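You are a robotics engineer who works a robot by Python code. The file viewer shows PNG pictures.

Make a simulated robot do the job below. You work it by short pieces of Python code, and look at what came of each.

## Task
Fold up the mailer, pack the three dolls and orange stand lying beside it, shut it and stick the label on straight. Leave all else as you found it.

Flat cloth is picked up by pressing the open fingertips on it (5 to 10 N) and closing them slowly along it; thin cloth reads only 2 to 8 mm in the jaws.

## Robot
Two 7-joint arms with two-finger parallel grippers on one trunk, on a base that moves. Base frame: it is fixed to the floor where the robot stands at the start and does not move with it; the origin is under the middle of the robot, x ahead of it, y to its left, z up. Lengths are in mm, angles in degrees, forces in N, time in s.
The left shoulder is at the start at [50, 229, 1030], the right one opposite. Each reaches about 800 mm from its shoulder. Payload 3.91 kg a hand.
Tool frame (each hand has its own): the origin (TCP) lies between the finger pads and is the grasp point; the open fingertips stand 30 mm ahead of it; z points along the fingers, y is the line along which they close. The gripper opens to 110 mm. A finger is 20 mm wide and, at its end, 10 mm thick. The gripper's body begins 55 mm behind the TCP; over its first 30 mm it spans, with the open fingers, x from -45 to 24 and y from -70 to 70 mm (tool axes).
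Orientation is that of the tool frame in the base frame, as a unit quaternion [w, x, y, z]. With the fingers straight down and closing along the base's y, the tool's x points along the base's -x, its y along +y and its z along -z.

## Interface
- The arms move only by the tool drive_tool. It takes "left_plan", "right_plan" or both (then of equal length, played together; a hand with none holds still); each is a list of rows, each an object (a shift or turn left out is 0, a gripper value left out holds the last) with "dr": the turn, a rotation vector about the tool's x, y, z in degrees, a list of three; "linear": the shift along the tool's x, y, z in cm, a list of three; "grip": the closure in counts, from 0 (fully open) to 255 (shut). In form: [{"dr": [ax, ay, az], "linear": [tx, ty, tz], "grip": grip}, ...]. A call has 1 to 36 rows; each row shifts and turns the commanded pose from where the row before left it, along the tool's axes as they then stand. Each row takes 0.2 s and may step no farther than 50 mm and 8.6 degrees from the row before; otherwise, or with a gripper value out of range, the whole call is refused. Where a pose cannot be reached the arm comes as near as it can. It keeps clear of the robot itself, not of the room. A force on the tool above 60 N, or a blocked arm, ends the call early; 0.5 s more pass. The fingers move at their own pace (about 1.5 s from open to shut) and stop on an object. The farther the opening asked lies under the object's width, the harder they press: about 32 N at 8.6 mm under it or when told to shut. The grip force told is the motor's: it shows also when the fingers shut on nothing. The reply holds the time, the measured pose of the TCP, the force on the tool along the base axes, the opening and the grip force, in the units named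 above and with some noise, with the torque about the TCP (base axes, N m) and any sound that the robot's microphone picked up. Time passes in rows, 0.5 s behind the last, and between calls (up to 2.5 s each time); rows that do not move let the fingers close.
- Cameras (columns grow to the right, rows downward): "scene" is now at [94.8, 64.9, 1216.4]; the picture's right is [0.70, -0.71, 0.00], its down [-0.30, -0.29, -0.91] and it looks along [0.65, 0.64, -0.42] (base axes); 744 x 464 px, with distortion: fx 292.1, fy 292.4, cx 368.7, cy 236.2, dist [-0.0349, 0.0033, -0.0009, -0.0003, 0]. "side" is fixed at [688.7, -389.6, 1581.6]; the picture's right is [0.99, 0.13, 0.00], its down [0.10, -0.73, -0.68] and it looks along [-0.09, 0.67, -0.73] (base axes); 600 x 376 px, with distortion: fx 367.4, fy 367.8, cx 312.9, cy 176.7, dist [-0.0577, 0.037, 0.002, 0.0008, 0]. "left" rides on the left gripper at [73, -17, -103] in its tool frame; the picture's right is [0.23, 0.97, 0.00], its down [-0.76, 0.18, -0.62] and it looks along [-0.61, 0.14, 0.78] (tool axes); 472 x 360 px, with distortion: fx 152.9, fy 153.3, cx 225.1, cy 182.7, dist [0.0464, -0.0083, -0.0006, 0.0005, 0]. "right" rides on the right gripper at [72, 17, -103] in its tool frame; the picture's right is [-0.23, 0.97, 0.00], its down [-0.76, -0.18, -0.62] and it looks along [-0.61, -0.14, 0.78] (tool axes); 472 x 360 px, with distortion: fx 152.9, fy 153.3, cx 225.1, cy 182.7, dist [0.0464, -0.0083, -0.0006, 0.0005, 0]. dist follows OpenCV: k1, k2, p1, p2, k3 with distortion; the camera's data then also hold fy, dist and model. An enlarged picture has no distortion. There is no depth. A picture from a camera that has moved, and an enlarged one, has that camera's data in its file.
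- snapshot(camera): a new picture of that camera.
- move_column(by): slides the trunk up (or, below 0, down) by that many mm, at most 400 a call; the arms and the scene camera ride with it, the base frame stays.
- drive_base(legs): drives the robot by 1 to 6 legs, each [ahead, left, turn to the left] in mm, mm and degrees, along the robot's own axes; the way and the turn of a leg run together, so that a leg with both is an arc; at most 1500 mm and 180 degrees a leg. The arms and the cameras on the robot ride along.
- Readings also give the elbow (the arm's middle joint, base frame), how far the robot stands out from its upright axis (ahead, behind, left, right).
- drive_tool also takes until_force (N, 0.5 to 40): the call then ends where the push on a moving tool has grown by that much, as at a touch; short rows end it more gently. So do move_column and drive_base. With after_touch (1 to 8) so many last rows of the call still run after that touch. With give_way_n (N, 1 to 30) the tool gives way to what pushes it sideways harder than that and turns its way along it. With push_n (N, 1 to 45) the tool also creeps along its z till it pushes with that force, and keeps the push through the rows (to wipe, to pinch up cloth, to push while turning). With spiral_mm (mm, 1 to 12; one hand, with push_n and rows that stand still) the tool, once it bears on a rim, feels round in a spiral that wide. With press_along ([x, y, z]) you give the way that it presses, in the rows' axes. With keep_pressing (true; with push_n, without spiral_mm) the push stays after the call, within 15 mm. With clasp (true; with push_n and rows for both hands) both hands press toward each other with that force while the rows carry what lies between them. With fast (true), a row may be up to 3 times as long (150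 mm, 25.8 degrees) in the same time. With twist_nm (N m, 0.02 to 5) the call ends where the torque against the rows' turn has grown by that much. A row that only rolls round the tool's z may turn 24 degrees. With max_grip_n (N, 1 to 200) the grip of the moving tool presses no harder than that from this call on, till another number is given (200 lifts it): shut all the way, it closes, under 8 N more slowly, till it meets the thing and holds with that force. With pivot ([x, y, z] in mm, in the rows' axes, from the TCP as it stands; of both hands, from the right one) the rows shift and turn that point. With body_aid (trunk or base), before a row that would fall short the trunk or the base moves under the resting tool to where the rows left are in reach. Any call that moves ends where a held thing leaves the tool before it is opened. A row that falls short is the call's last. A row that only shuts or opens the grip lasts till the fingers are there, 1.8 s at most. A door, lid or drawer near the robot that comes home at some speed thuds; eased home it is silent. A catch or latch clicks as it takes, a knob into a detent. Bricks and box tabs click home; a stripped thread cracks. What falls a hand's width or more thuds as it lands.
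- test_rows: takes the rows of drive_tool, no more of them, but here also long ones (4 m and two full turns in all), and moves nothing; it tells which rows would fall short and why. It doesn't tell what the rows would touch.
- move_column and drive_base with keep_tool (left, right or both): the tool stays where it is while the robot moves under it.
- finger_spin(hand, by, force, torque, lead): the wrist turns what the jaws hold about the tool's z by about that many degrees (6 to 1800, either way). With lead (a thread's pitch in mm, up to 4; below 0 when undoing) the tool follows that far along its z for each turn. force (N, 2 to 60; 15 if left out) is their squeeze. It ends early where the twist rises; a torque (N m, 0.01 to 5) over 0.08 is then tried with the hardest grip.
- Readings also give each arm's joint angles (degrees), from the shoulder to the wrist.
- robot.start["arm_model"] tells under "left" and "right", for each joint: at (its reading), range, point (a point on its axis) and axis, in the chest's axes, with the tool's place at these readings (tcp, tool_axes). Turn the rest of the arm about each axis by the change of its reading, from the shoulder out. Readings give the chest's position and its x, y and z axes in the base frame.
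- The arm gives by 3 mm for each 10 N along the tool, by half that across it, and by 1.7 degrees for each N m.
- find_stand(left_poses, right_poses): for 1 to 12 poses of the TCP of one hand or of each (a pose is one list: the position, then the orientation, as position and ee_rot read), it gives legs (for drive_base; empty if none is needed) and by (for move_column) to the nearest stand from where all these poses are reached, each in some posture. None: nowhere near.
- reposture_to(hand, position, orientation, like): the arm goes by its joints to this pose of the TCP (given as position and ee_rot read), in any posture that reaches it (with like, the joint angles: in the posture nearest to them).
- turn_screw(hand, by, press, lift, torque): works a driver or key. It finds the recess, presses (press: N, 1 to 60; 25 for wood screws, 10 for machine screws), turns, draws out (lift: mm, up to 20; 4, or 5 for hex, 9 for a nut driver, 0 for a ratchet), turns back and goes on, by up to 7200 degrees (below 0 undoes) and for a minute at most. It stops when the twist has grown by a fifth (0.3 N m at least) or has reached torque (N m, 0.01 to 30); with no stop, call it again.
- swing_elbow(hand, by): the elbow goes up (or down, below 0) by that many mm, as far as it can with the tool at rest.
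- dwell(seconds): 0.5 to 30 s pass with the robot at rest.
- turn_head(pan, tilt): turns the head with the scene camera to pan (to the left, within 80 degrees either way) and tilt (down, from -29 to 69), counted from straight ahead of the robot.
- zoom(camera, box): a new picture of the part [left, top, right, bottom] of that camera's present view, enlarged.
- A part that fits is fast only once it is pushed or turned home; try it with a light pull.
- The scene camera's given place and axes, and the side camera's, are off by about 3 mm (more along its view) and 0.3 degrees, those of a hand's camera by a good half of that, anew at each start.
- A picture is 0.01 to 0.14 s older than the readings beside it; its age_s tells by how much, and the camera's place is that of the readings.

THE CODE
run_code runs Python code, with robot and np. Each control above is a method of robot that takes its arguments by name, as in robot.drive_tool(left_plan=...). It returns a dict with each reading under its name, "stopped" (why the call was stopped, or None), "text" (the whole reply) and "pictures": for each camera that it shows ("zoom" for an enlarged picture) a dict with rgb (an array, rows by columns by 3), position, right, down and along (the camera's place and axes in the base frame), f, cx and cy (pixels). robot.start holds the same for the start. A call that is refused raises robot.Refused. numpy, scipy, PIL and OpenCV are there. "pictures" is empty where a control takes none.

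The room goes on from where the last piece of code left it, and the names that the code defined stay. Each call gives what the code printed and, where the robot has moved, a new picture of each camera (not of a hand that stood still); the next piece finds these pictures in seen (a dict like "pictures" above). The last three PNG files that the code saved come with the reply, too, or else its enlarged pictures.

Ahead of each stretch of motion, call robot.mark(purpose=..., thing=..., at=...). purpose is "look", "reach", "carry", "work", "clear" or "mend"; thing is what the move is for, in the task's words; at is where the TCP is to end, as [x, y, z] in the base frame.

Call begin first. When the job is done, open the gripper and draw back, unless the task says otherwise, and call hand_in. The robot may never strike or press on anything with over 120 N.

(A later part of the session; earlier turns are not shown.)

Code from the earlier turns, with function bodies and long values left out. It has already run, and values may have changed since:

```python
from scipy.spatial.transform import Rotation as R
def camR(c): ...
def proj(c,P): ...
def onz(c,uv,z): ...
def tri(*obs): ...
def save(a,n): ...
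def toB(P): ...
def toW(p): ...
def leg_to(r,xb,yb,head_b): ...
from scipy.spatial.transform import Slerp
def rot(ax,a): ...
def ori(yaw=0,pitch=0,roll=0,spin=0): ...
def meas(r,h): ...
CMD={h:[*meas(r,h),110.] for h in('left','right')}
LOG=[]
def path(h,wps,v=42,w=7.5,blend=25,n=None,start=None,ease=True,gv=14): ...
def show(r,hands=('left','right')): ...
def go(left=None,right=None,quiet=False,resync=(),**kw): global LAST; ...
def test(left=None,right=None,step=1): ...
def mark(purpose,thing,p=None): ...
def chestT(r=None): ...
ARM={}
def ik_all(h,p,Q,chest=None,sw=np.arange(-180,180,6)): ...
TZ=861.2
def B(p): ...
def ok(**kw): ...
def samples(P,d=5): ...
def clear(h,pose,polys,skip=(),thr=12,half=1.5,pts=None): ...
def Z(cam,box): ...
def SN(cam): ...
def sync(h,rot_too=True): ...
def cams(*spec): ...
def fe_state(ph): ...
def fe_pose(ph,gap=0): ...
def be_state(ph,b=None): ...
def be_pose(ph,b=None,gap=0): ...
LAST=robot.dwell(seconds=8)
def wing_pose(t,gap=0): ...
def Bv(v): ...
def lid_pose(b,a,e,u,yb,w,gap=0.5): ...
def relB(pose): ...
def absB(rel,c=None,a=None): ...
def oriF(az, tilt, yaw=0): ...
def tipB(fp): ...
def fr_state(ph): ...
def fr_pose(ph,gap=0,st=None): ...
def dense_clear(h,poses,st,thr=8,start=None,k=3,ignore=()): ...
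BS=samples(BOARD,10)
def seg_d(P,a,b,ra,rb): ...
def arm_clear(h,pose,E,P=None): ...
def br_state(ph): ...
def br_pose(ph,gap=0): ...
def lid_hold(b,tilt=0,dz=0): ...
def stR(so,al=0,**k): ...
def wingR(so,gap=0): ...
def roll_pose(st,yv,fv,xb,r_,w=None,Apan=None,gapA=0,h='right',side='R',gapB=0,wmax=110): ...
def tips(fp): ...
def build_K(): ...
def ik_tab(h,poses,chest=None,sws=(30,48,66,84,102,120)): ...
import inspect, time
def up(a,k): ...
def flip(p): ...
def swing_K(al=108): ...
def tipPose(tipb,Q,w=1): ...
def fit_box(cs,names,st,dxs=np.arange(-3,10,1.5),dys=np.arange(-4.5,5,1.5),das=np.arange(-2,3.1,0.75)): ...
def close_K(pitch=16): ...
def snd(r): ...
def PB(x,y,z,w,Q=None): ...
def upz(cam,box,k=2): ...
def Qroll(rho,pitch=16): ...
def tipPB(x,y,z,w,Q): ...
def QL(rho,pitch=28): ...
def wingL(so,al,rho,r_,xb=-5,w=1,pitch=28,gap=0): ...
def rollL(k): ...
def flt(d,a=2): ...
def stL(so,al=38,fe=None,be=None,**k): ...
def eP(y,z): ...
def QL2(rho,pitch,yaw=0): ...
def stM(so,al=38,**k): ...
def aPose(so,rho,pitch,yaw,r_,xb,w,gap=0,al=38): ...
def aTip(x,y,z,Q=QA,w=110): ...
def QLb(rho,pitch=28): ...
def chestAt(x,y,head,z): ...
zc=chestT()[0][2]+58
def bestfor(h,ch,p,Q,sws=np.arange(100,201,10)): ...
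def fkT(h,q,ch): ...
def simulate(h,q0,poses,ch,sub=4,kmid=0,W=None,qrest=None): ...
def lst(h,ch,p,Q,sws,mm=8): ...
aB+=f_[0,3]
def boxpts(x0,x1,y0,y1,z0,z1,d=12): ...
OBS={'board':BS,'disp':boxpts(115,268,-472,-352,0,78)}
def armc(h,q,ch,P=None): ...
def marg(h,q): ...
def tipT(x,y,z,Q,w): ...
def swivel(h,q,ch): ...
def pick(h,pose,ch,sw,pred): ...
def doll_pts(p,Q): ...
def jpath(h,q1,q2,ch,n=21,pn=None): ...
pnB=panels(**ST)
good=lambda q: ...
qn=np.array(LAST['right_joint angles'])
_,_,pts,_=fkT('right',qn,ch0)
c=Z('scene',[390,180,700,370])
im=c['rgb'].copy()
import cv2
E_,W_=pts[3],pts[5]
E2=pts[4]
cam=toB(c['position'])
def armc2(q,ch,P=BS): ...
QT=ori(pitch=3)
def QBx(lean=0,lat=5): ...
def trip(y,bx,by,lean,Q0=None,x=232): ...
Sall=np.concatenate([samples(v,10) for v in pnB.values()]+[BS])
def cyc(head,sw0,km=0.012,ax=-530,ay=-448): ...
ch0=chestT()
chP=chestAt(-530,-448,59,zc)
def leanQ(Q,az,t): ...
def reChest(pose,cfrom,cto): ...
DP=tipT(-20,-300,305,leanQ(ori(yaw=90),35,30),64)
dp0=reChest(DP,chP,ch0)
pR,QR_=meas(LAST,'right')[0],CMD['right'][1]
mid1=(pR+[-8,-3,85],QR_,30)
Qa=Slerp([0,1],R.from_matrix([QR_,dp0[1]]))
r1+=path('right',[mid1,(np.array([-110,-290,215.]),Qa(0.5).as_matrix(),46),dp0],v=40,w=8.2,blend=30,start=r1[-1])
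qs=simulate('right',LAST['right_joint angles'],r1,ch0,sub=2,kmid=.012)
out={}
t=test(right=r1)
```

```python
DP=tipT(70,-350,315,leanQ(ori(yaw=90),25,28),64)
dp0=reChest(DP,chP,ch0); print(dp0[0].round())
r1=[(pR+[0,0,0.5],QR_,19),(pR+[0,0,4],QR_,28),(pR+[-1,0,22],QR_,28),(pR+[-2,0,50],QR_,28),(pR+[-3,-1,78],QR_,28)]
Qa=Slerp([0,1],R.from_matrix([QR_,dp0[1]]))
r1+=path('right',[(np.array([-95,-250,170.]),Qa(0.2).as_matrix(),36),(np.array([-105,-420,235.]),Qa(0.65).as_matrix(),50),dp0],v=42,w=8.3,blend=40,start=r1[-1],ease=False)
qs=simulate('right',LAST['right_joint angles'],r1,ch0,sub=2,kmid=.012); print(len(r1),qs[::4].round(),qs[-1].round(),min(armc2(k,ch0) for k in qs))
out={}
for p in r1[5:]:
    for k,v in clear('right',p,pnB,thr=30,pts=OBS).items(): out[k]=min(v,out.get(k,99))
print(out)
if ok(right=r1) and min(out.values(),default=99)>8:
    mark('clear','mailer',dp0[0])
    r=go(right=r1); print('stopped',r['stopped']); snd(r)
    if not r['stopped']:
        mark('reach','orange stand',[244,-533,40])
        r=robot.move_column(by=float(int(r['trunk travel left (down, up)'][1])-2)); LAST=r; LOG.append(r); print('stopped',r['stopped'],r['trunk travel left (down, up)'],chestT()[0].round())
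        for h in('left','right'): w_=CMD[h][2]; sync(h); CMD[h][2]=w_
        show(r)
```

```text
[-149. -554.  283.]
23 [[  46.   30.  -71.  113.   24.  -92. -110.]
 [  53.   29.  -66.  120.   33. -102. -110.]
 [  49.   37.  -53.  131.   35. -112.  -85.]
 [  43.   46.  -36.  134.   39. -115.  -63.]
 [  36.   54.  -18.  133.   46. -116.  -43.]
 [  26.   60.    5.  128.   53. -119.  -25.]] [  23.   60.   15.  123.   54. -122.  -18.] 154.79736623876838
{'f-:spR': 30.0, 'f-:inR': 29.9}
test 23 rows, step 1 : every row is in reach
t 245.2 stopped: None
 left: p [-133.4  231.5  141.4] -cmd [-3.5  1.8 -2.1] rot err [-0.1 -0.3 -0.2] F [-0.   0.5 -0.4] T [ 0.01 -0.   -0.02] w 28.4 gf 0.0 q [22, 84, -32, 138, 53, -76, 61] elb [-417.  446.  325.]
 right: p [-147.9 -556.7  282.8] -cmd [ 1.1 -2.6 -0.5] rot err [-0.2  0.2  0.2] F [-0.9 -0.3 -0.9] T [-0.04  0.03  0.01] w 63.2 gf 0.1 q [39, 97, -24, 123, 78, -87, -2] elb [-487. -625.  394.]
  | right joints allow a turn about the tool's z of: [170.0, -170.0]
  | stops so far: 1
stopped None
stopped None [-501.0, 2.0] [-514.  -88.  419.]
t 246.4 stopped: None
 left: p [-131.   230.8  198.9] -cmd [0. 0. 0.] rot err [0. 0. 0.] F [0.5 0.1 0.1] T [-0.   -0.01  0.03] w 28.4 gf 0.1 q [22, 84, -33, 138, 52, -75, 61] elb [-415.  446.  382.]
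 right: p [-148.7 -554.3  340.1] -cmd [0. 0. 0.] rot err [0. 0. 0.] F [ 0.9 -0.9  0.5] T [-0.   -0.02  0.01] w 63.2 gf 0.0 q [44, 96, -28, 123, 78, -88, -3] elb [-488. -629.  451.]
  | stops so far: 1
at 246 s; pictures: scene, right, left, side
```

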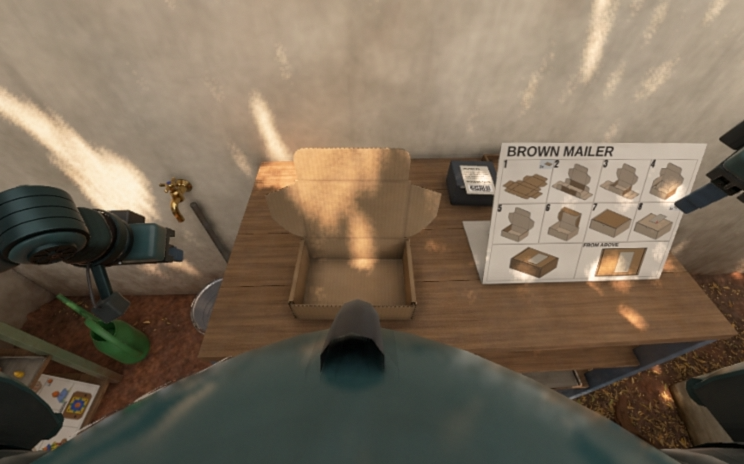

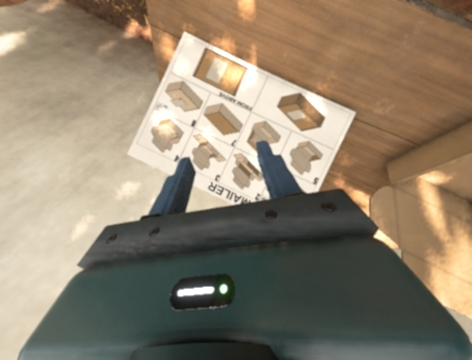

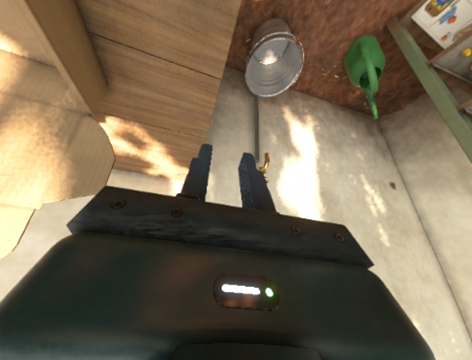

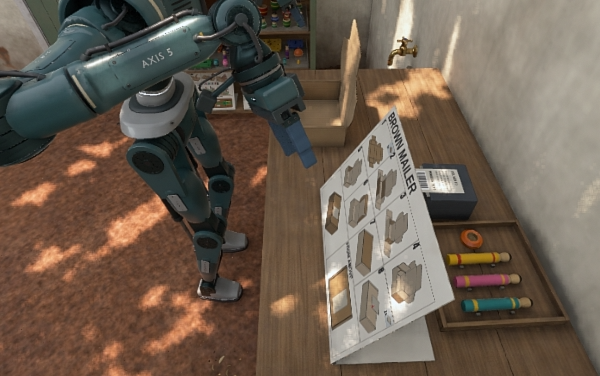

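```python
c=Z('scene',[620,330,744,464]); save(up(c['rgb'],2),'a.png'); 
c2=SN('scene')
for uv in([686,380],[744,372],[700,410],[720,440],[690,395]):
    print(uv,[toB(onz(c2,uv,z)).round().astype(int).tolist() for z in (0,200,400)])
c3=SN('side'); 
for uv in([0,375],[150,375],[255,375],[0,300]): print('side',uv,toB(onz(c3,uv,0)).round())
print(LAST['stands out'], leg_to(LAST,-531,-448,59))
```

```text
[686, 380] [[-147, -1589, -861], [-184, -1379, -661], [-221, -1169, -461]]
[744, 372] [[-132, -1908, -861], [-171, -1653, -661], [-210, -1399, -461]]
[700, 410] [[-271, -1565, -861], [-291, -1358, -661], [-310, -1152, -461]]
[720, 440] [[-384, -1570, -861], [-388, -1363, -661], [-392, -1156, -461]]
[690, 395] [[-210, -1562, -861], [-238, -1356, -661], [-266, -1150, -461]]
side [0, 375] [-1359.  -523.  -861.]
side [150, 375] [-763. -550. -861.]
side [255, 375] [-346. -565. -861.]
side [0, 300] [-1531.  -209.  -861.]
[420.0, 295.0, 601.0, 602.0] [-194.2, -326.6, 60.9]
at 246 s; pictures: a.png
```

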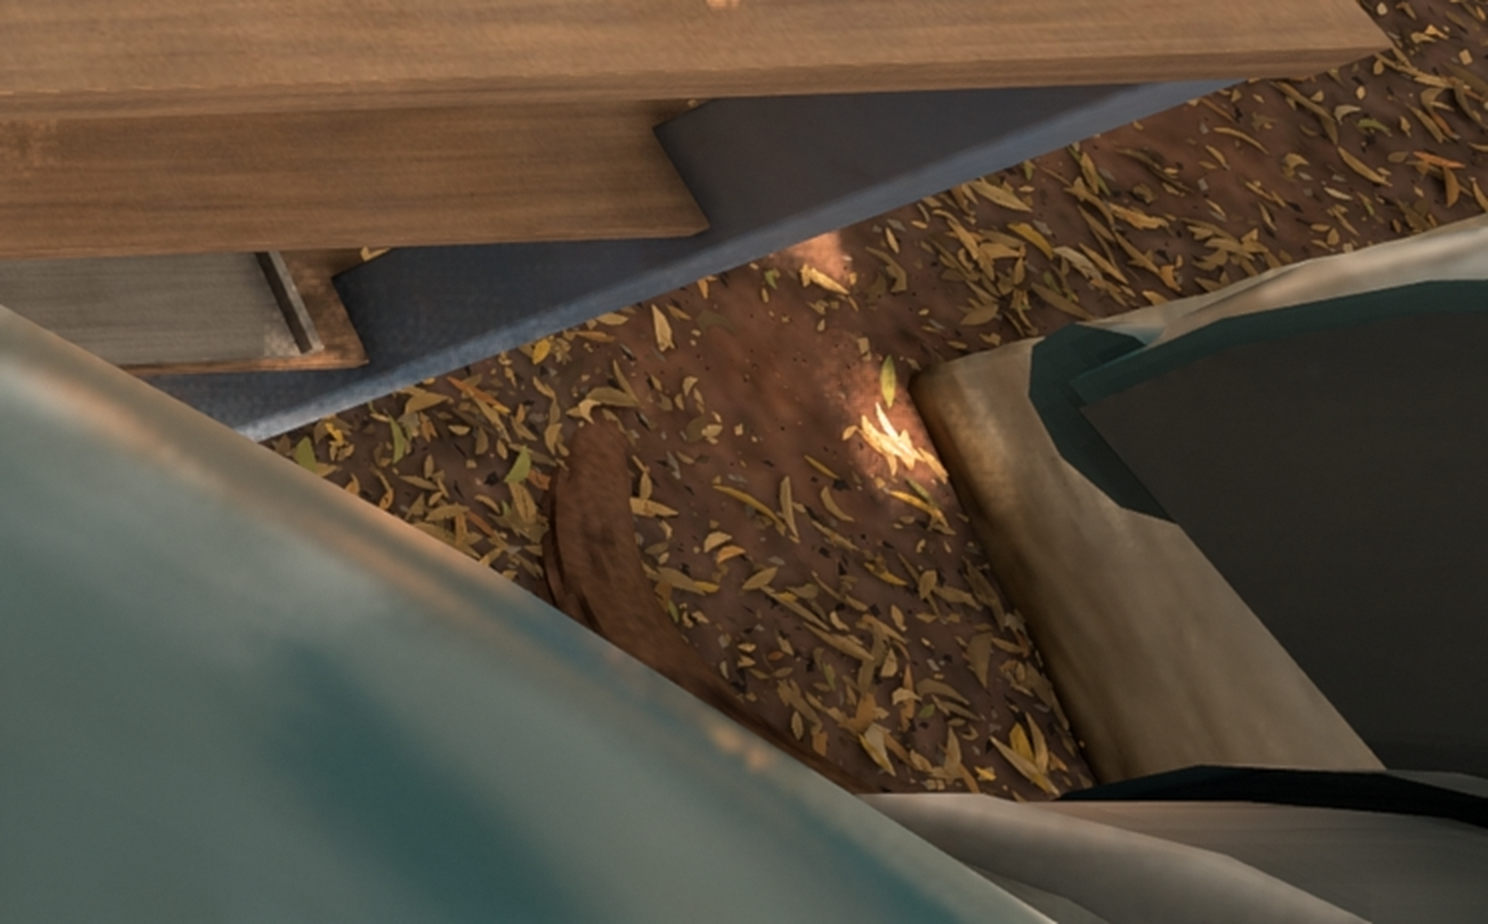

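```python
c=SN('right'); im=c['rgb'].copy()
circ=np.array([[-531+295*np.cos(a),-448+295*np.sin(a),-861] for a in np.linspace(np.pi*0.9,2.1*np.pi,40)])
for P in (circ,):
    Wp=toW(P); Rm=camR(c); 
    ok_=((Wp-np.array(c['position']))@np.array(c['along']))>100
    for uv in proj(c,Wp[ok_]):
        if 0<=uv[0]<472 and 0<=uv[1]<360: cv2.circle(im,tuple(int(v) for v in uv),1,(0,255,0),-1)
save(up(im,3),'a.png')
```

```text
at 246 s; pictures: a.png
```

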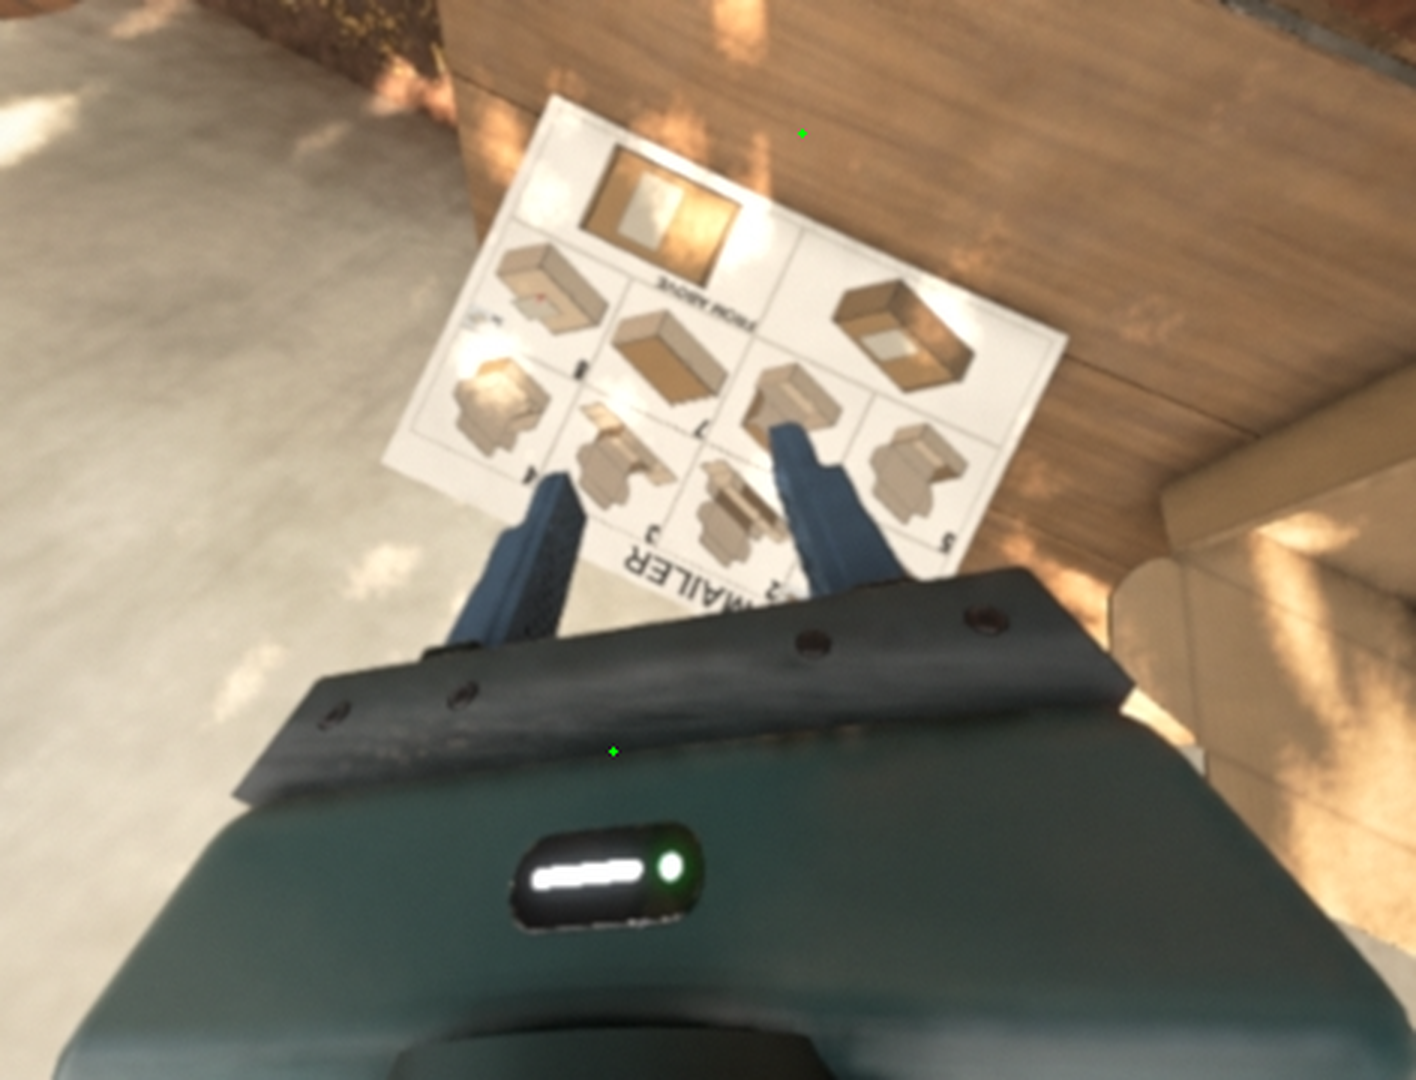

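```python
def after_base(r):
    global LAST
    LAST=r; LOG.append(r); print('stopped',r['stopped']); snd(r)
    for h in('left','right'): w_=CMD[h][2]; sync(h); CMD[h][2]=w_
    cp,cR=chestT(); print('chest',cp.round(1),'head',np.degrees(np.arctan2(cR[1,0],cR[0,0])).round(1)); show(r)
r=robot.drive_base(legs=[leg_to(LAST,-533,-446,59)]); after_base(r)
```

```text
stopped None
chest [-531.4 -447.4  419.7] head 58.9
t 250.1 stopped: None
 left: p [-621.    42.2  201. ] -cmd [0. 0. 0.] rot err [0. 0. 0.] F [-0.8  0.7 -0.4] T [-0.   -0.01  0.03] w 28.4 gf 0.0 q [22, 84, -33, 138, 52, -75, 61] elb [-949. -100.  383.]
 right: p [  56.9 -356.6  340.6] -cmd [0. 0. 0.] rot err [0. 0. 0.] F [ 0.3 -0.8  0.2] T [ 0.02 -0.01  0.04] w 63.2 gf 0.0 q [44, 96, -28, 123, 78, -88, -3] elb [ -47. -685.  448.]
  | stops so far: 1
at 250 s; pictures: scene, right, left, side
```

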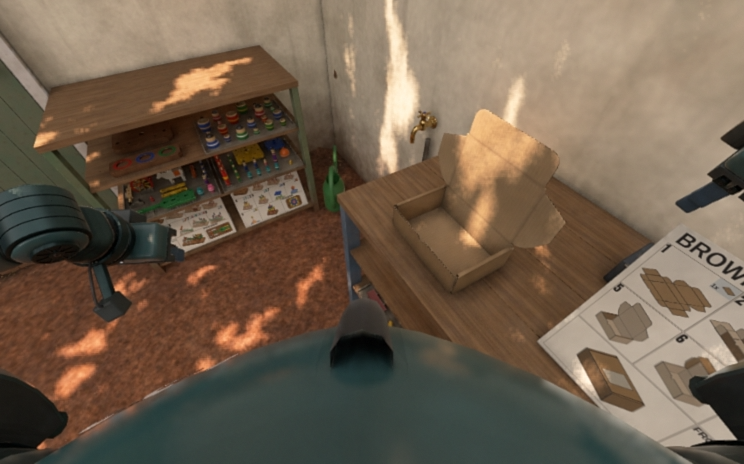

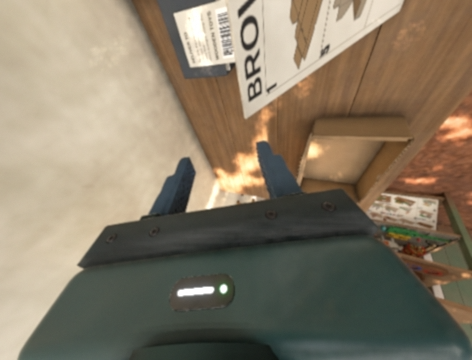

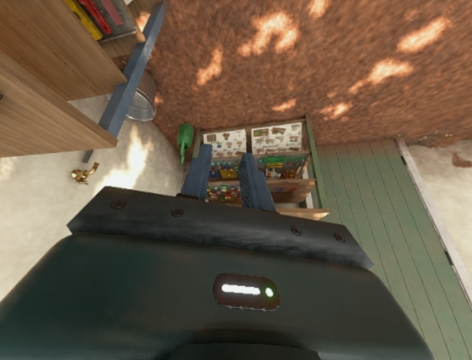

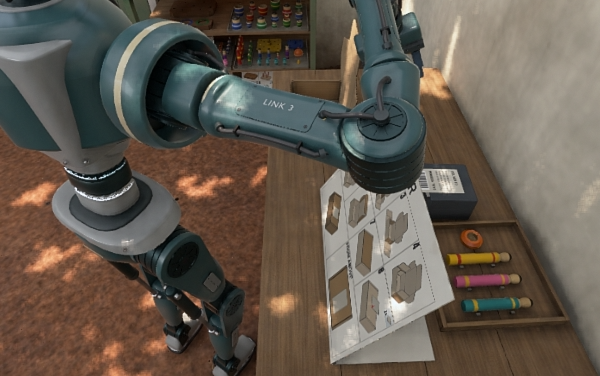

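```python
LAB={}; LAB['r1']=Z('right',[150,0,270,92]); LAB['side']=Z('side',[405,155,490,225]); save(up(LAB['r1']['rgb'],2),'a.png'); save(up(LAB['side']['rgb'],2),'b.png')
ch=chestT(); qn=np.array(LAST['right_joint angles']); print('sw',swivel('right',qn,ch))
cT=Z('side',[425,215,575,335])
def sideT(uv2,z): return toB(onz(cT,np.array(uv2)/2,TZ+z))
print('stand top hole',[sideT([421,137],z).round(1) for z in (22,26,30)],'stand mid',[sideT([416,150],z).round(1) for z in (14,18)])
for nm,a,b in(('yel',[268,277],[671,262]),('pink',[317,416],[737,399]),('teal',[367,567],[808,548])): print(nm,sideT(a,18).round(1),sideT(b,18).round(1))
QS=ori(yaw=90); 
hiS=tipT(236,-533,235,leanQ(QS,0,8),64)
pa=path('right',[tipT(190,-460,300,leanQ(QS,5,18),64),hiS],v=42,blend=50)
qs=simulate('right',qn,pa,ch,sub=2,kmid=.012); print(len(pa),qs[-1].round(),swivel('right',qs[-1],ch),min(armc2(k,ch) for k in qs))
dn=path('right',[tipT(244,-533,100,leanQ(QS,0,2),64),tipT(244,-533,10,QS,64)],start=hiS); q2=simulate('right',qs[-1],dn,ch,sub=2,kmid=.012); print(q2[-1].round(),swivel('right',q2[-1],ch),min(armc2(k,ch) for k in q2))
print(ok(right=pa+dn))
```

```text
sw 86.02778537778963
stand top hole [array([ 246.4, -531.5,   22. ]), array([ 244.2, -534.1,   26. ]), array([ 242.1, -536.6,   30. ])] stand mid [array([ 247. , -531.9,   14. ]), array([ 244.9, -534.4,   18. ])]
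yel [ 175.3 -583.8   18. ] [ 318.7 -584.1   18. ]
pink [ 176.2 -636.2   18. ] [ 319.1 -636.4   18. ]
teal [ 176. -688.   18.] [ 319.2 -688.1   18. ]
8 [ 39.  99. -42.  72.  93. -82. -54.] 96.68687116405629 145.90147508884118
[ 33.  73. -50.  41.  92. -69. -69.] 99.75380706449167 -8.335174993195096
test 15 rows, step 1 : every row is in reach
True
at 250 s; pictures: scene, side, a.png, b.png
```

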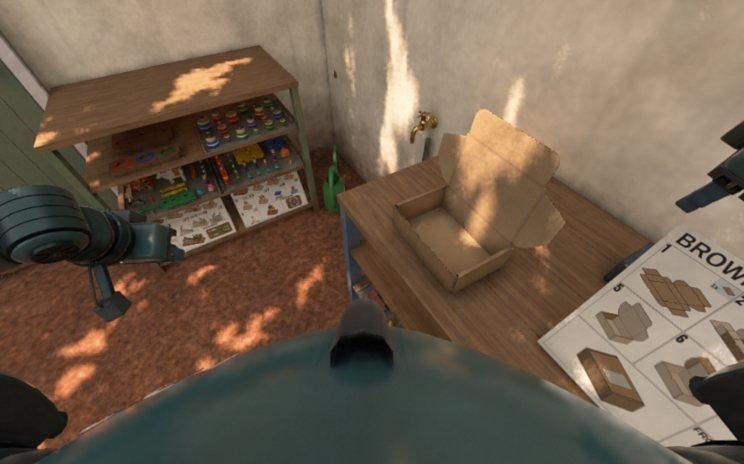

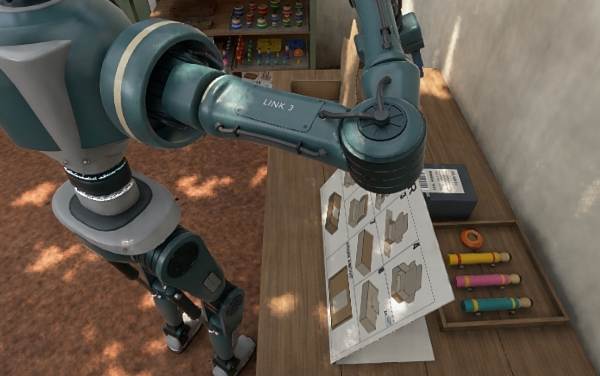

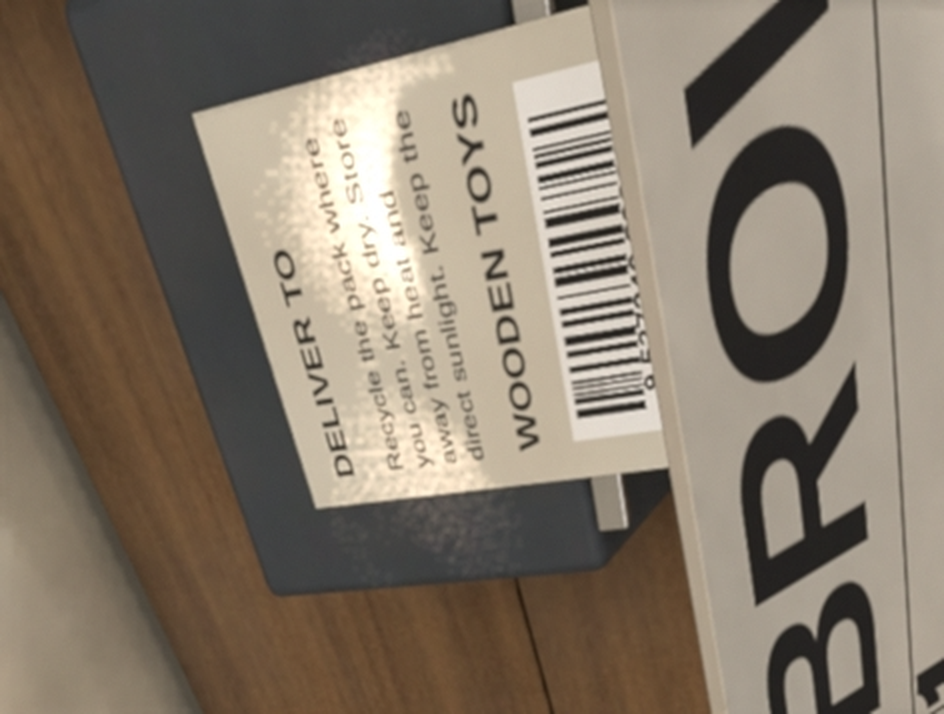

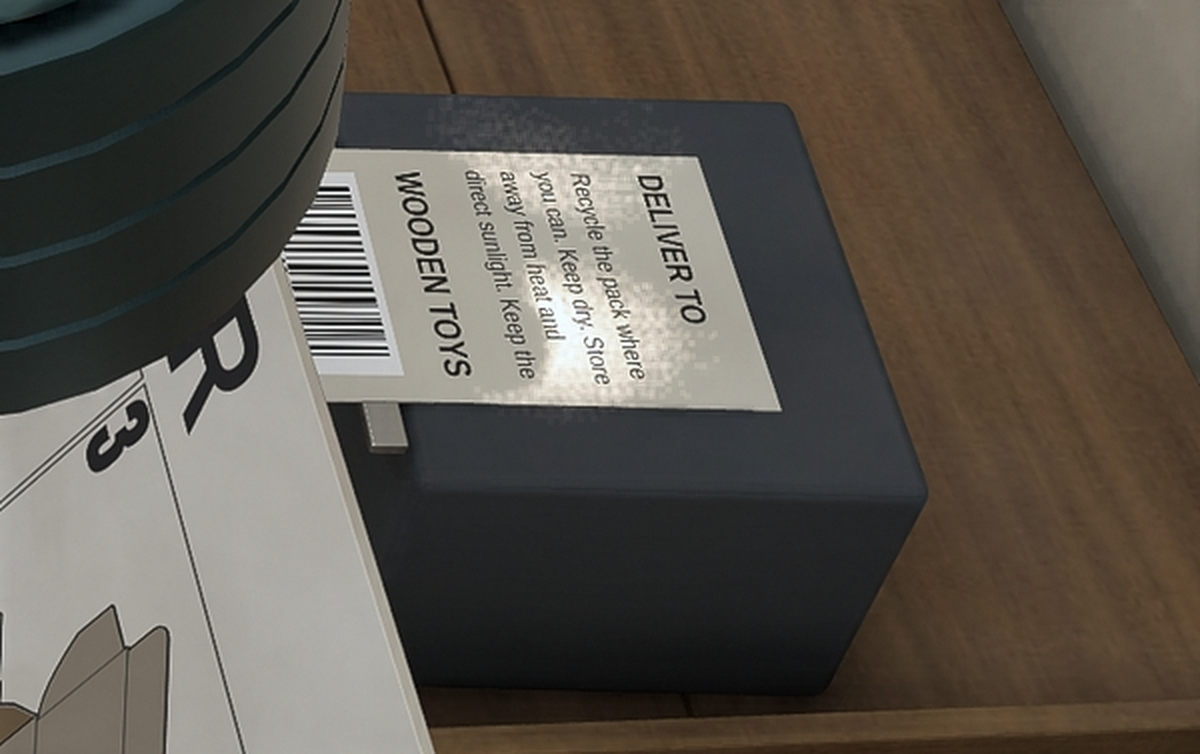

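```python
lo=tipT(244,-533,110,leanQ(QS,0,2),66)
pa=path('right',[tipT(190,-460,300,leanQ(QS,5,18),66),tipT(236,-533,215,leanQ(QS,0,8),66),lo],v=42,blend=50)
qs=simulate('right',qn,pa,ch,sub=2,kmid=.012); print(len(pa),qs[-1].round(),swivel('right',qs[-1],ch),min(armc2(k,ch) for k in qs))
print('worst case sw 70:',armc2(pick('right',lo,ch,70,lambda q:q[5]<0),ch))
out={}
for p in pa:
    for k,v in clear('right',p,pnB,thr=40,pts=OBS).items(): out[k]=min(v,out.get(k,99))
print(out)
def arm_now(r=None):
    r=r or LAST; q=np.array(r['right_joint angles']); c_=chestT(r); print('swivel %.0f board clearance %.0f margin %.0f'%(swivel('right',q,c_),armc2(q,c_),marg('right',q))); return q
if ok(right=pa):
    mark('reach','orange stand',[244,-533,40])
    r=go(right=pa); print('stopped',r['stopped']); arm_now()
cR1=Z('right',[60,0,400,250]); save(up(cR1['rgb'],2),'a.png')
```

```text
11 [ 35.  86. -49.  58.  94. -75. -61.] 100.99360232501758 65.55427102310254
worst case sw 70: 13.34480775922001
{'f+:board': 29.9}
test 11 rows, step 1 : every row is in reach
t 252.7 stopped: None
 left: p [-621.1   42.1  200.9] -cmd [-0.  -0.1 -0.1] rot err [0. 0. 0.] F [ 0.4  0.6 -0.2] T [ 0.01 -0.03  0.01] w 28.4 gf 0.1 q [22, 84, -33, 138, 52, -75, 61] elb [-949. -100.  383.]
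 right: p [ 243.3 -532.6  139.7] -cmd [ 0.4  0.4 -0.3] rot err [-0.2 -0.2 -0.1] F [-1.5 -0.   0. ] T [ 0.01 -0.02 -0.02] w 65.7 gf 0.1 q [34, 86, -48, 58, 94, -75, -61] elb [ -26. -657.  396.]
  | right joints allow a turn about the tool's z of: [230.0, -110.0]
  | stops so far: 1
stopped None
swivel 100 board clearance 64 margin 40
at 253 s; pictures: scene, right, side, a.png
```

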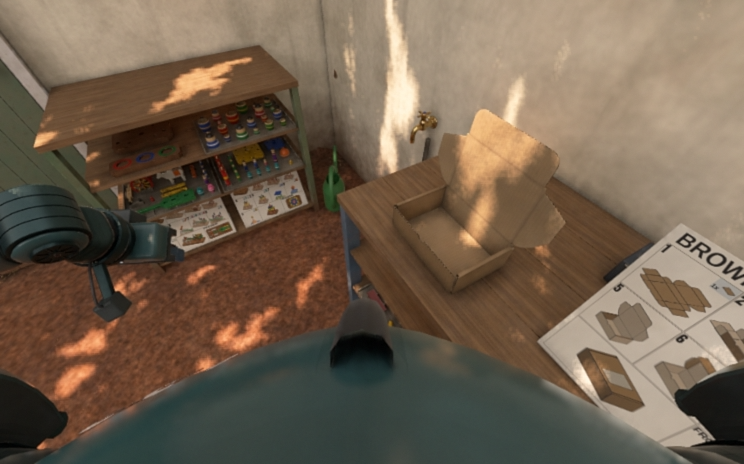

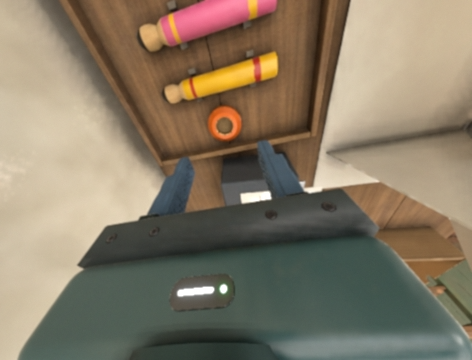

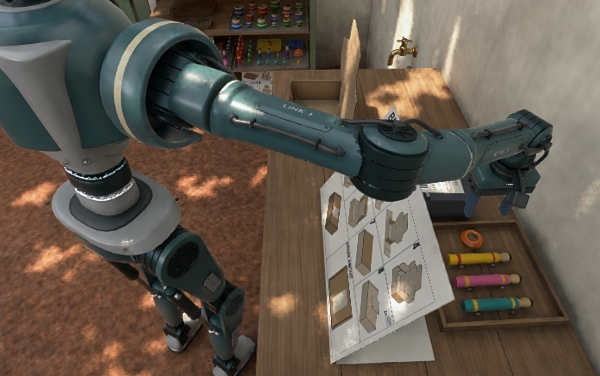

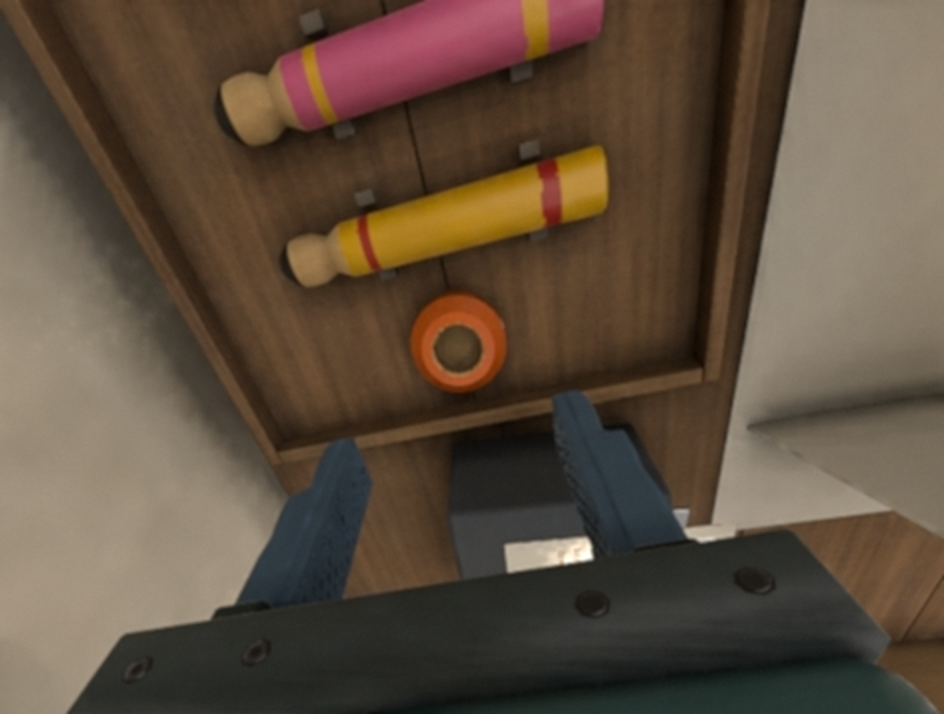

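```python
def T2(a,ua,b,ub,ka=2,kb=2):
    o=tri((a,np.array(ua)/ka),(b,np.array(ub)/kb)); P=o[0] if isinstance(o,tuple) else o
    e=[np.linalg.norm(proj(c,np.array([P]))[0]-np.array(u)/k) for c,u,k in((a,ua,ka),(b,ub,kb))]
    return toB(P).round(1),np.round(e,1)
for nm,ua,ub in(('hole',[458,348],[421,137]),('yel head',[281,263],[671,262]),('pink head',[216,111],[737,399]),('chock foot',[529,149],[354,321]),('chock head',[364,198],[552,313]),('pink chock',[312,22],[612,453]),('rim corner',[279,463],[706,30])):
    print(nm,*T2(cR1,ua,cT,ub))
for nm,ua,ub in(('lab far L',[316,508],[698,156]),('lab far R',[193,114],[781,410]),('disp far L',[272,594],[792,103])):
    print(nm,*T2(LAB['r1'],ua,LAB['side'],ub))
cS=Z('right',[195,95,255,150]); save(up(cS['rgb'],2),'a.png'); cS2=Z('side',[455,225,490,255]); save(cS2['rgb'],'b.png')
```

```text
hole [ 244.9 -534.2   25.4] [0.6 0.9]
yel head [ 313.6 -587.4   24.3] [1.1 1.5]
pink head [ 314.5 -638.7   23. ] [1.8 2. ]
chock foot [ 201.1 -600.8   15.7] [0.2 0.2]
chock head [ 270.5 -600.8   15.8] [0.1 0.1]
pink chock [ 270.4 -652.4   15.7] [0.5 0.4]
rim corner [ 359.7 -497.2   34. ] [2.1 3.4]
lab far L [ 244.7 -370.6   75.1] [1.4 2. ]
lab far R [ 239.2 -445.9   74.3] [1.9 2.3]
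disp far L [ 273.5 -352.    72. ] [2.1 2.7]
at 253 s; pictures: a.png, b.png
```

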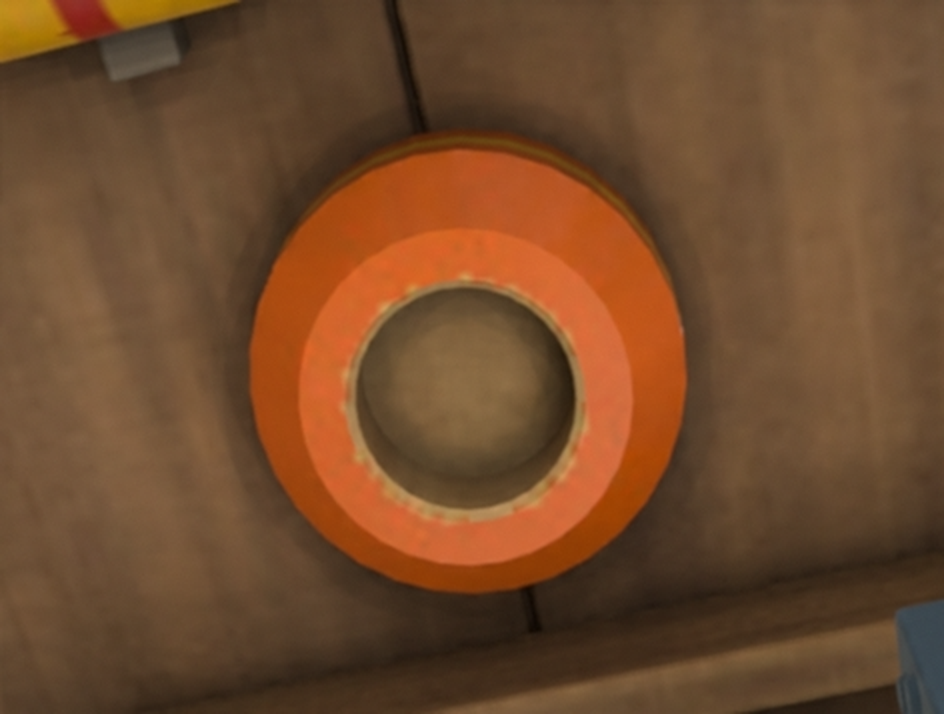

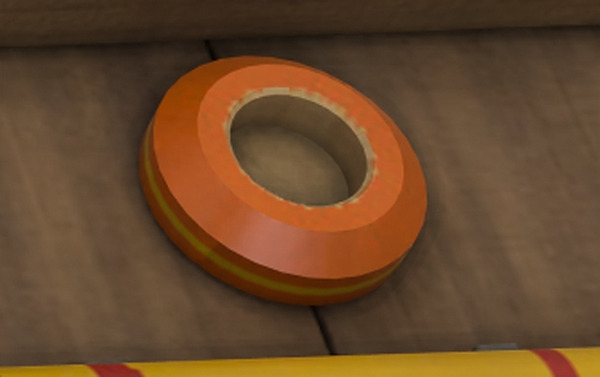

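```python
print('floor',*T2(cS,[535,629],cS2,[209,41],2,1))
print('top centre',*T2(cS,[466,397],cS2,[300,148],2,1))
L=toB(onz(cS,np.array([250,372])/2,TZ+18)); Rr=toB(onz(cS,np.array([686,365])/2,TZ+18)); print(L,Rr,np.linalg.norm(L-Rr),(L+Rr)/2)
print('side band bottom',[toB(onz(cS2,[305,305],TZ+z)).round(1) for z in (8,10,12)],'band top',[toB(onz(cS2,[308,278],TZ+z)).round(1) for z in (16,18,20)])
ch=chestT(); qn=np.array(LAST['right_joint angles']); cur=tuple(CMD['right'])
G=tipT(244.7,-534,12,QS,66)
for sw in(115,125,132,138,143):
    q=pick('right',cur,ch,sw,lambda q:q[5]<0 and q[0]>0 and q[2]<0)
    if q is None: print(sw,None); continue
    E=fkT('right',q,ch)[2][3]; q2=simulate('right',q,path('right',[G]),ch,sub=2,kmid=.012)
    print(sw,q.round(),'Ez',E[2].round(),'->',q2[-1].round(),round(swivel('right',q2[-1],ch)),round(min(armc2(k,ch) for k in q2)))
print(fkT('right',qn,ch)[2][3])
```

```text
floor [ 245.  -499.6   10. ] [1.7 2.9]
top centre [ 245.  -534.2   26.5] [1.3 2.1]
[ 268.4139399  -539.39503592   18.        ] [ 222.07264804 -529.86981288   18.        ] 47.31009623357307 [ 245.24329397 -534.6324244    18.        ]
side band bottom [array([ 244.4, -555.2,    8. ]), array([ 243.3, -556.4,   10. ]), array([ 242.2, -557.6,   12. ])] band top [array([ 242.5, -554.5,   16. ]), array([ 241.5, -555.7,   18. ]), array([ 240.4, -556.9,   20. ])]
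115 None
125 None
132 None
138 None
143 None
[ -29.05296344 -654.463538    396.80130733]
at 253 s; pictures: none, as the robot has not moved
```

```python
def table(x,y,Q,zs,sws):
    for z in zs:
        P=tipT(x,y,z,Q,66); s='z%3d '%z
        o,d=ik_all('right',P[0],P[1],ch,sw=np.array(sws)); s+='d%.0f'%d
        for k in o:
            if k['q'][5]<0: s+=' | s%d %s cl%.0f'%(k['s'],k['q'][:3].round().astype(int).tolist(),armc2(k['q'],ch))
        print(s)
table(244.7,-534,QS,(110,80,50,30,12),(100,110,120,130,140,150))
print(); table(244.7,-534,leanQ(QS,0,6),(50,12),(100,110,120,130,140,150))
print(); table(236,-587,ori(pitch=3),(110,60,14),(100,110,120,130,140,150))
print(); table(236,-691,ori(pitch=3),(110,60,14),(110,120,130,140,150,160))
```

```text
z110 d562 | s100 [44, 85, -58] cl63 | s110 [95, 85, -117] cl79 | s120 [-57, 98, 27] cl94 | s130 [-50, 103, 10] cl105 | s140 [-48, 107, 0] cl113 | s150 [-49, 112, -8] cl119
z 80 d567 | s100 [36, 82, -50] cl42 | s110 [66, 83, -89] cl57 | s120 [97, 82, -129] cl71 | s140 [-62, 106, 12] cl91 | s150 [-60, 110, 1] cl97
z 50 d574 | s100 [33, 78, -49] cl21 | s110 [52, 80, -76] cl35 | s120 [74, 80, -108] cl48 | s130 [92, 78, -134] cl60
z 30 d580 | s100 [33, 76, -49] cl6 | s110 [46, 77, -72] cl19 | s120 [64, 78, -98] cl32 | s130 [80, 76, -123] cl43 | s140 [90, 74, -142] cl52
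z 12 d585 | s100 [33, 73, -50] cl-7 | s110 [44, 75, -70] cl5 | s120 [57, 75, -92] cl17 | s130 [70, 75, -114] cl27 | s140 [80, 73, -133] cl36

z 50 d552 | s100 [8, 81, -25] cl23 | s110 [33, 84, -58] cl37 | s120 [84, 85, -118] cl49 | s140 [-61, 103, 10] cl67 | s150 [-59, 108, 0] cl73
z 12 d564 | s100 [15, 76, -33] cl-5 | s110 [29, 79, -56] cl9 | s120 [54, 81, -89] cl21 | s130 [79, 80, -123] cl31 | s140 [94, 76, -146] cl40

z110 d545 | s100 [121, 96, -134] cl66 | s100 [-59, 84, 46] cl66 | s110 [69, 94, -91] cl79 | s120 [16, 96, -46] cl91 | s130 [-7, 100, -33] cl101 | s140 [-19, 104, -30] cl108 | s150 [-28, 109, -30] cl114
z 60 d556 | s100 [-23, 81, 8] cl28 | s110 [-26, 86, 2] cl42 | s120 [-56, 90, 23] cl53 | s130 [-39, 95, -3] cl64 | s140 [-42, 100, -8] cl72 | s150 [-47, 104, -13] cl78
z 14 d569 | s100 [-4, 77, -13] cl-5 | s110 [4, 81, -30] cl8 | s120 [27, 84, -61] cl19 | s130 [66, 84, -110] cl29 | s140 [93, 81, -145] cl38

z110 d567 | s110 [90, 100, -112] cl73 | s120 [65, 99, -96] cl83 | s130 [37, 99, -78] cl92 | s140 [14, 101, -64] cl99 | s150 [-4, 103, -55] cl104 | s160 [-18, 105, -51] cl109 | s160 [162, 75, 129] cl109
z 60 d577 | s110 [-54, 81, 31] cl34 | s120 [110, 96, -143] cl44 | s130 [75, 94, -117] cl53 | s140 [12, 94, -63] cl60 | s150 [-23, 96, -38] cl66 | s150 [157, 84, 142] cl66 | s160 [-39, 99, -31] cl71
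z 14 d590 | s110 [-20, 78, -4] cl-1 | s120 [-17, 81, -16] cl8 | s130 [-6, 84, -37] cl16 | s140 [24, 86, -76] cl23 | s150 [65, 85, -127] cl29
at 253 s; pictures: none, as the robot has not moved
```

```python
DOLL={'yel':(240,-587.0),'pink':(240,-638.8),'teal':(240,-690.6)}
def QBx(lean=0,lat=4): return rot('z',aB)@rot('y',-lean)@ori(yaw=90,pitch=lat)
def trip(G,bx,by,lean,zb):
    Q0=G[1]; t=G[0]+30*Q0[:,2]; x,y,z=t; w=G[2]
    Qb=QBx(lean); sl=Slerp([0,1],R.from_matrix([Q0,Qb])); S=lambda s: sl(s).as_matrix(); b=B([bx,by,0])
    return [G,tipT(x,y,z+75,Q0,w),tipT(x-15,y+25,215,leanQ(S(.08),0,8),w),tipT(185,min(-450,y+130),305,leanQ(S(.25),5,17),w),tipT(80,-350,318,leanQ(S(.6),22,22),w),tipT(-55,-230,285,leanQ(S(.92),50,18),w),tipT(b[0]-20-lean,b[1]-10,140,leanQ(Qb,70,4),w),tipT(b[0]-lean*0.8,b[1],zb+45,Qb,w),tipT(b[0],b[1],zb,Qb,w)]
def full(ch,q,km=.012,leanD=3):
    Gs=[tipT(244.8,-534.3,12,QS,66)]+[tipT(*DOLL[k],14,ori(pitch=leanD),38) for k in DOLL]
    tg=[(-1,72,4,5),(38,-15,18,10),(-1,-28,4,7),(-40,-15,0,7)]
    qs=simulate('right',q,path('right',[Gs[0]],start=cur),ch,sub=2,kmid=km); q=qs[-1]; print('down',q.round(),round(min(armc2(k,ch) for k in qs)))
    for n in range(4):
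        w=trip(Gs[n],*tg[n]); fw=path('right',w[1:],v=45,w=8,blend=50,start=w[0])
        qs=simulate('right',q,fw,ch,sub=2,kmid=km); q=qs[-1]; M=np.array([np.minimum(k-ARM['right']['rg'][:,0],ARM['right']['rg'][:,1]-k) for k in qs]).min(0)
        s='  fwd(%d) cl %.0f m %.0f(j%d) qbox %s'%(len(fw),min(armc2(k,ch,Sall) for k in qs),M.min(),M.argmin()+1,q.round())
        if n<3:
            w2=trip(Gs[n+1],*tg[n])[::-1]; bw=path('right',w2[1:],v=45,w=8,blend=50,start=w2[0])
            qs=simulate('right',q,bw,ch,sub=2,kmid=km); q=qs[-1]; M=np.array([np.minimum(k-ARM['right']['rg'][:,0],ARM['right']['rg'][:,1]-k) for k in qs]).min(0)
            s+=' | back cl %.0f m %.0f(j%d) sw %.0f q %s'%(min(armc2(k,ch,Sall) for k in qs),M.min(),M.argmin()+1,swivel('right',q,ch),q.round())
        print(s)
q=pick('right',cur,ch,108,lambda q:q[5]<0 and q[0]>0); print(q.round(),fkT('right',q,ch)[2][3].round())
full(ch,q); full(ch,q,leanD=0)
```

```text
[  93.   87. -113.   58.  100.  -71.  -62.] [ -27. -652.  414.]
down [  70.   75. -114.   41.  122.  -59.  -73.] 27
  fwd(24) cl 41 m 18(j4) qbox [ 68.  13. -85.  42.  71. -71.   3.] | back cl 26 m 17(j4) sw 127 q [ 53.  83. -94.  48. 115. -55.  17.]
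  fwd(24) cl 39 m 5(j6) qbox [ 55.  30. -71.  76.  42. -84.  16.] | back cl 26 m 3(j6) sw 133 q [ 45.  85. -91.  44. 124. -54.   7.]
  fwd(24) cl 41 m 8(j6) qbox [ 48.  31. -59.  79.  50. -85.  10.] | back cl 25 m 6(j6) sw 144 q [  44.   85. -100.   35.  139.  -55.   -5.]
  fwd(26) cl 40 m 7(j6) qbox [ 47.  26. -57.  78.  50. -87.  12.]
down [  70.   75. -114.   41.  122.  -59.  -73.] 27
  fwd(24) cl 41 m 18(j4) qbox [ 68.  13. -85.  42.  71. -71.   3.] | back cl 23 m 18(j4) sw 125 q [ 51.  80. -90.  42. 117. -60.  13.]
  fwd(24) cl 38 m 5(j6) qbox [ 55.  30. -71.  76.  43. -84.  16.] | back cl 23 m 3(j6) sw 131 q [ 42.  82. -86.  37. 124. -60.   4.]
  fwd(24) cl 38 m 8(j6) qbox [ 48.  31. -59.  79.  50. -85.  10.] | back cl 17 m 6(j6) sw 142 q [ 39.  80. -93.  25. 139. -62.  -8.]
  fwd(26) cl 36 m 7(j6) qbox [ 47.  26. -57.  78.  50. -87.  11.]
at 253 s; pictures: none, as the robot has not moved
```

```python
r=robot.swing_elbow(hand='right',by=19); LAST=r; LOG.append(r); print('stopped',r['stopped']); show(r,('right',)); qn=arm_now()
G=tipT(245,-534.4,11.5,QS,62)
pd=path('right',[tipT(245,-534.4,60,QS,62),G],v=28)
qs=simulate('right',qn,pd,chestT(),sub=2,kmid=.012); cl=min(armc2(k,chestT()) for k in qs); print(len(pd),qs[-1].round(),cl)
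if cl>18 and ok(right=pd):
    r=go(right=pd,quiet=True); print('stopped',r['stopped']); show(r,('right',)); arm_now()
save(up(Z('right',[150,80,330,230])['rgb'],2),'a.png'); save(Z('side',[380,130,560,290])['rgb'],'b.png')
```

```text
stopped None
t 254.7 stopped: None
 right: p [ 244.  -532.   140.7] -cmd [1.1 1.  0.7] rot err [ 0.  -0.1 -0. ] F [-0.8  0.2  0.4] T [-0.01  0.03 -0.01] w 65.7 gf 0.1 q [67, 87, -85, 58, 98, -72, -61] elb [ -25. -654.  407.]
  | stops so far: 1
swivel 105 board clearance 73 margin 42
5 [ 53.  75. -85.  40. 109. -63. -71.] 12.940154718630595
at 255 s; pictures: scene, side, a.png, b.png
```

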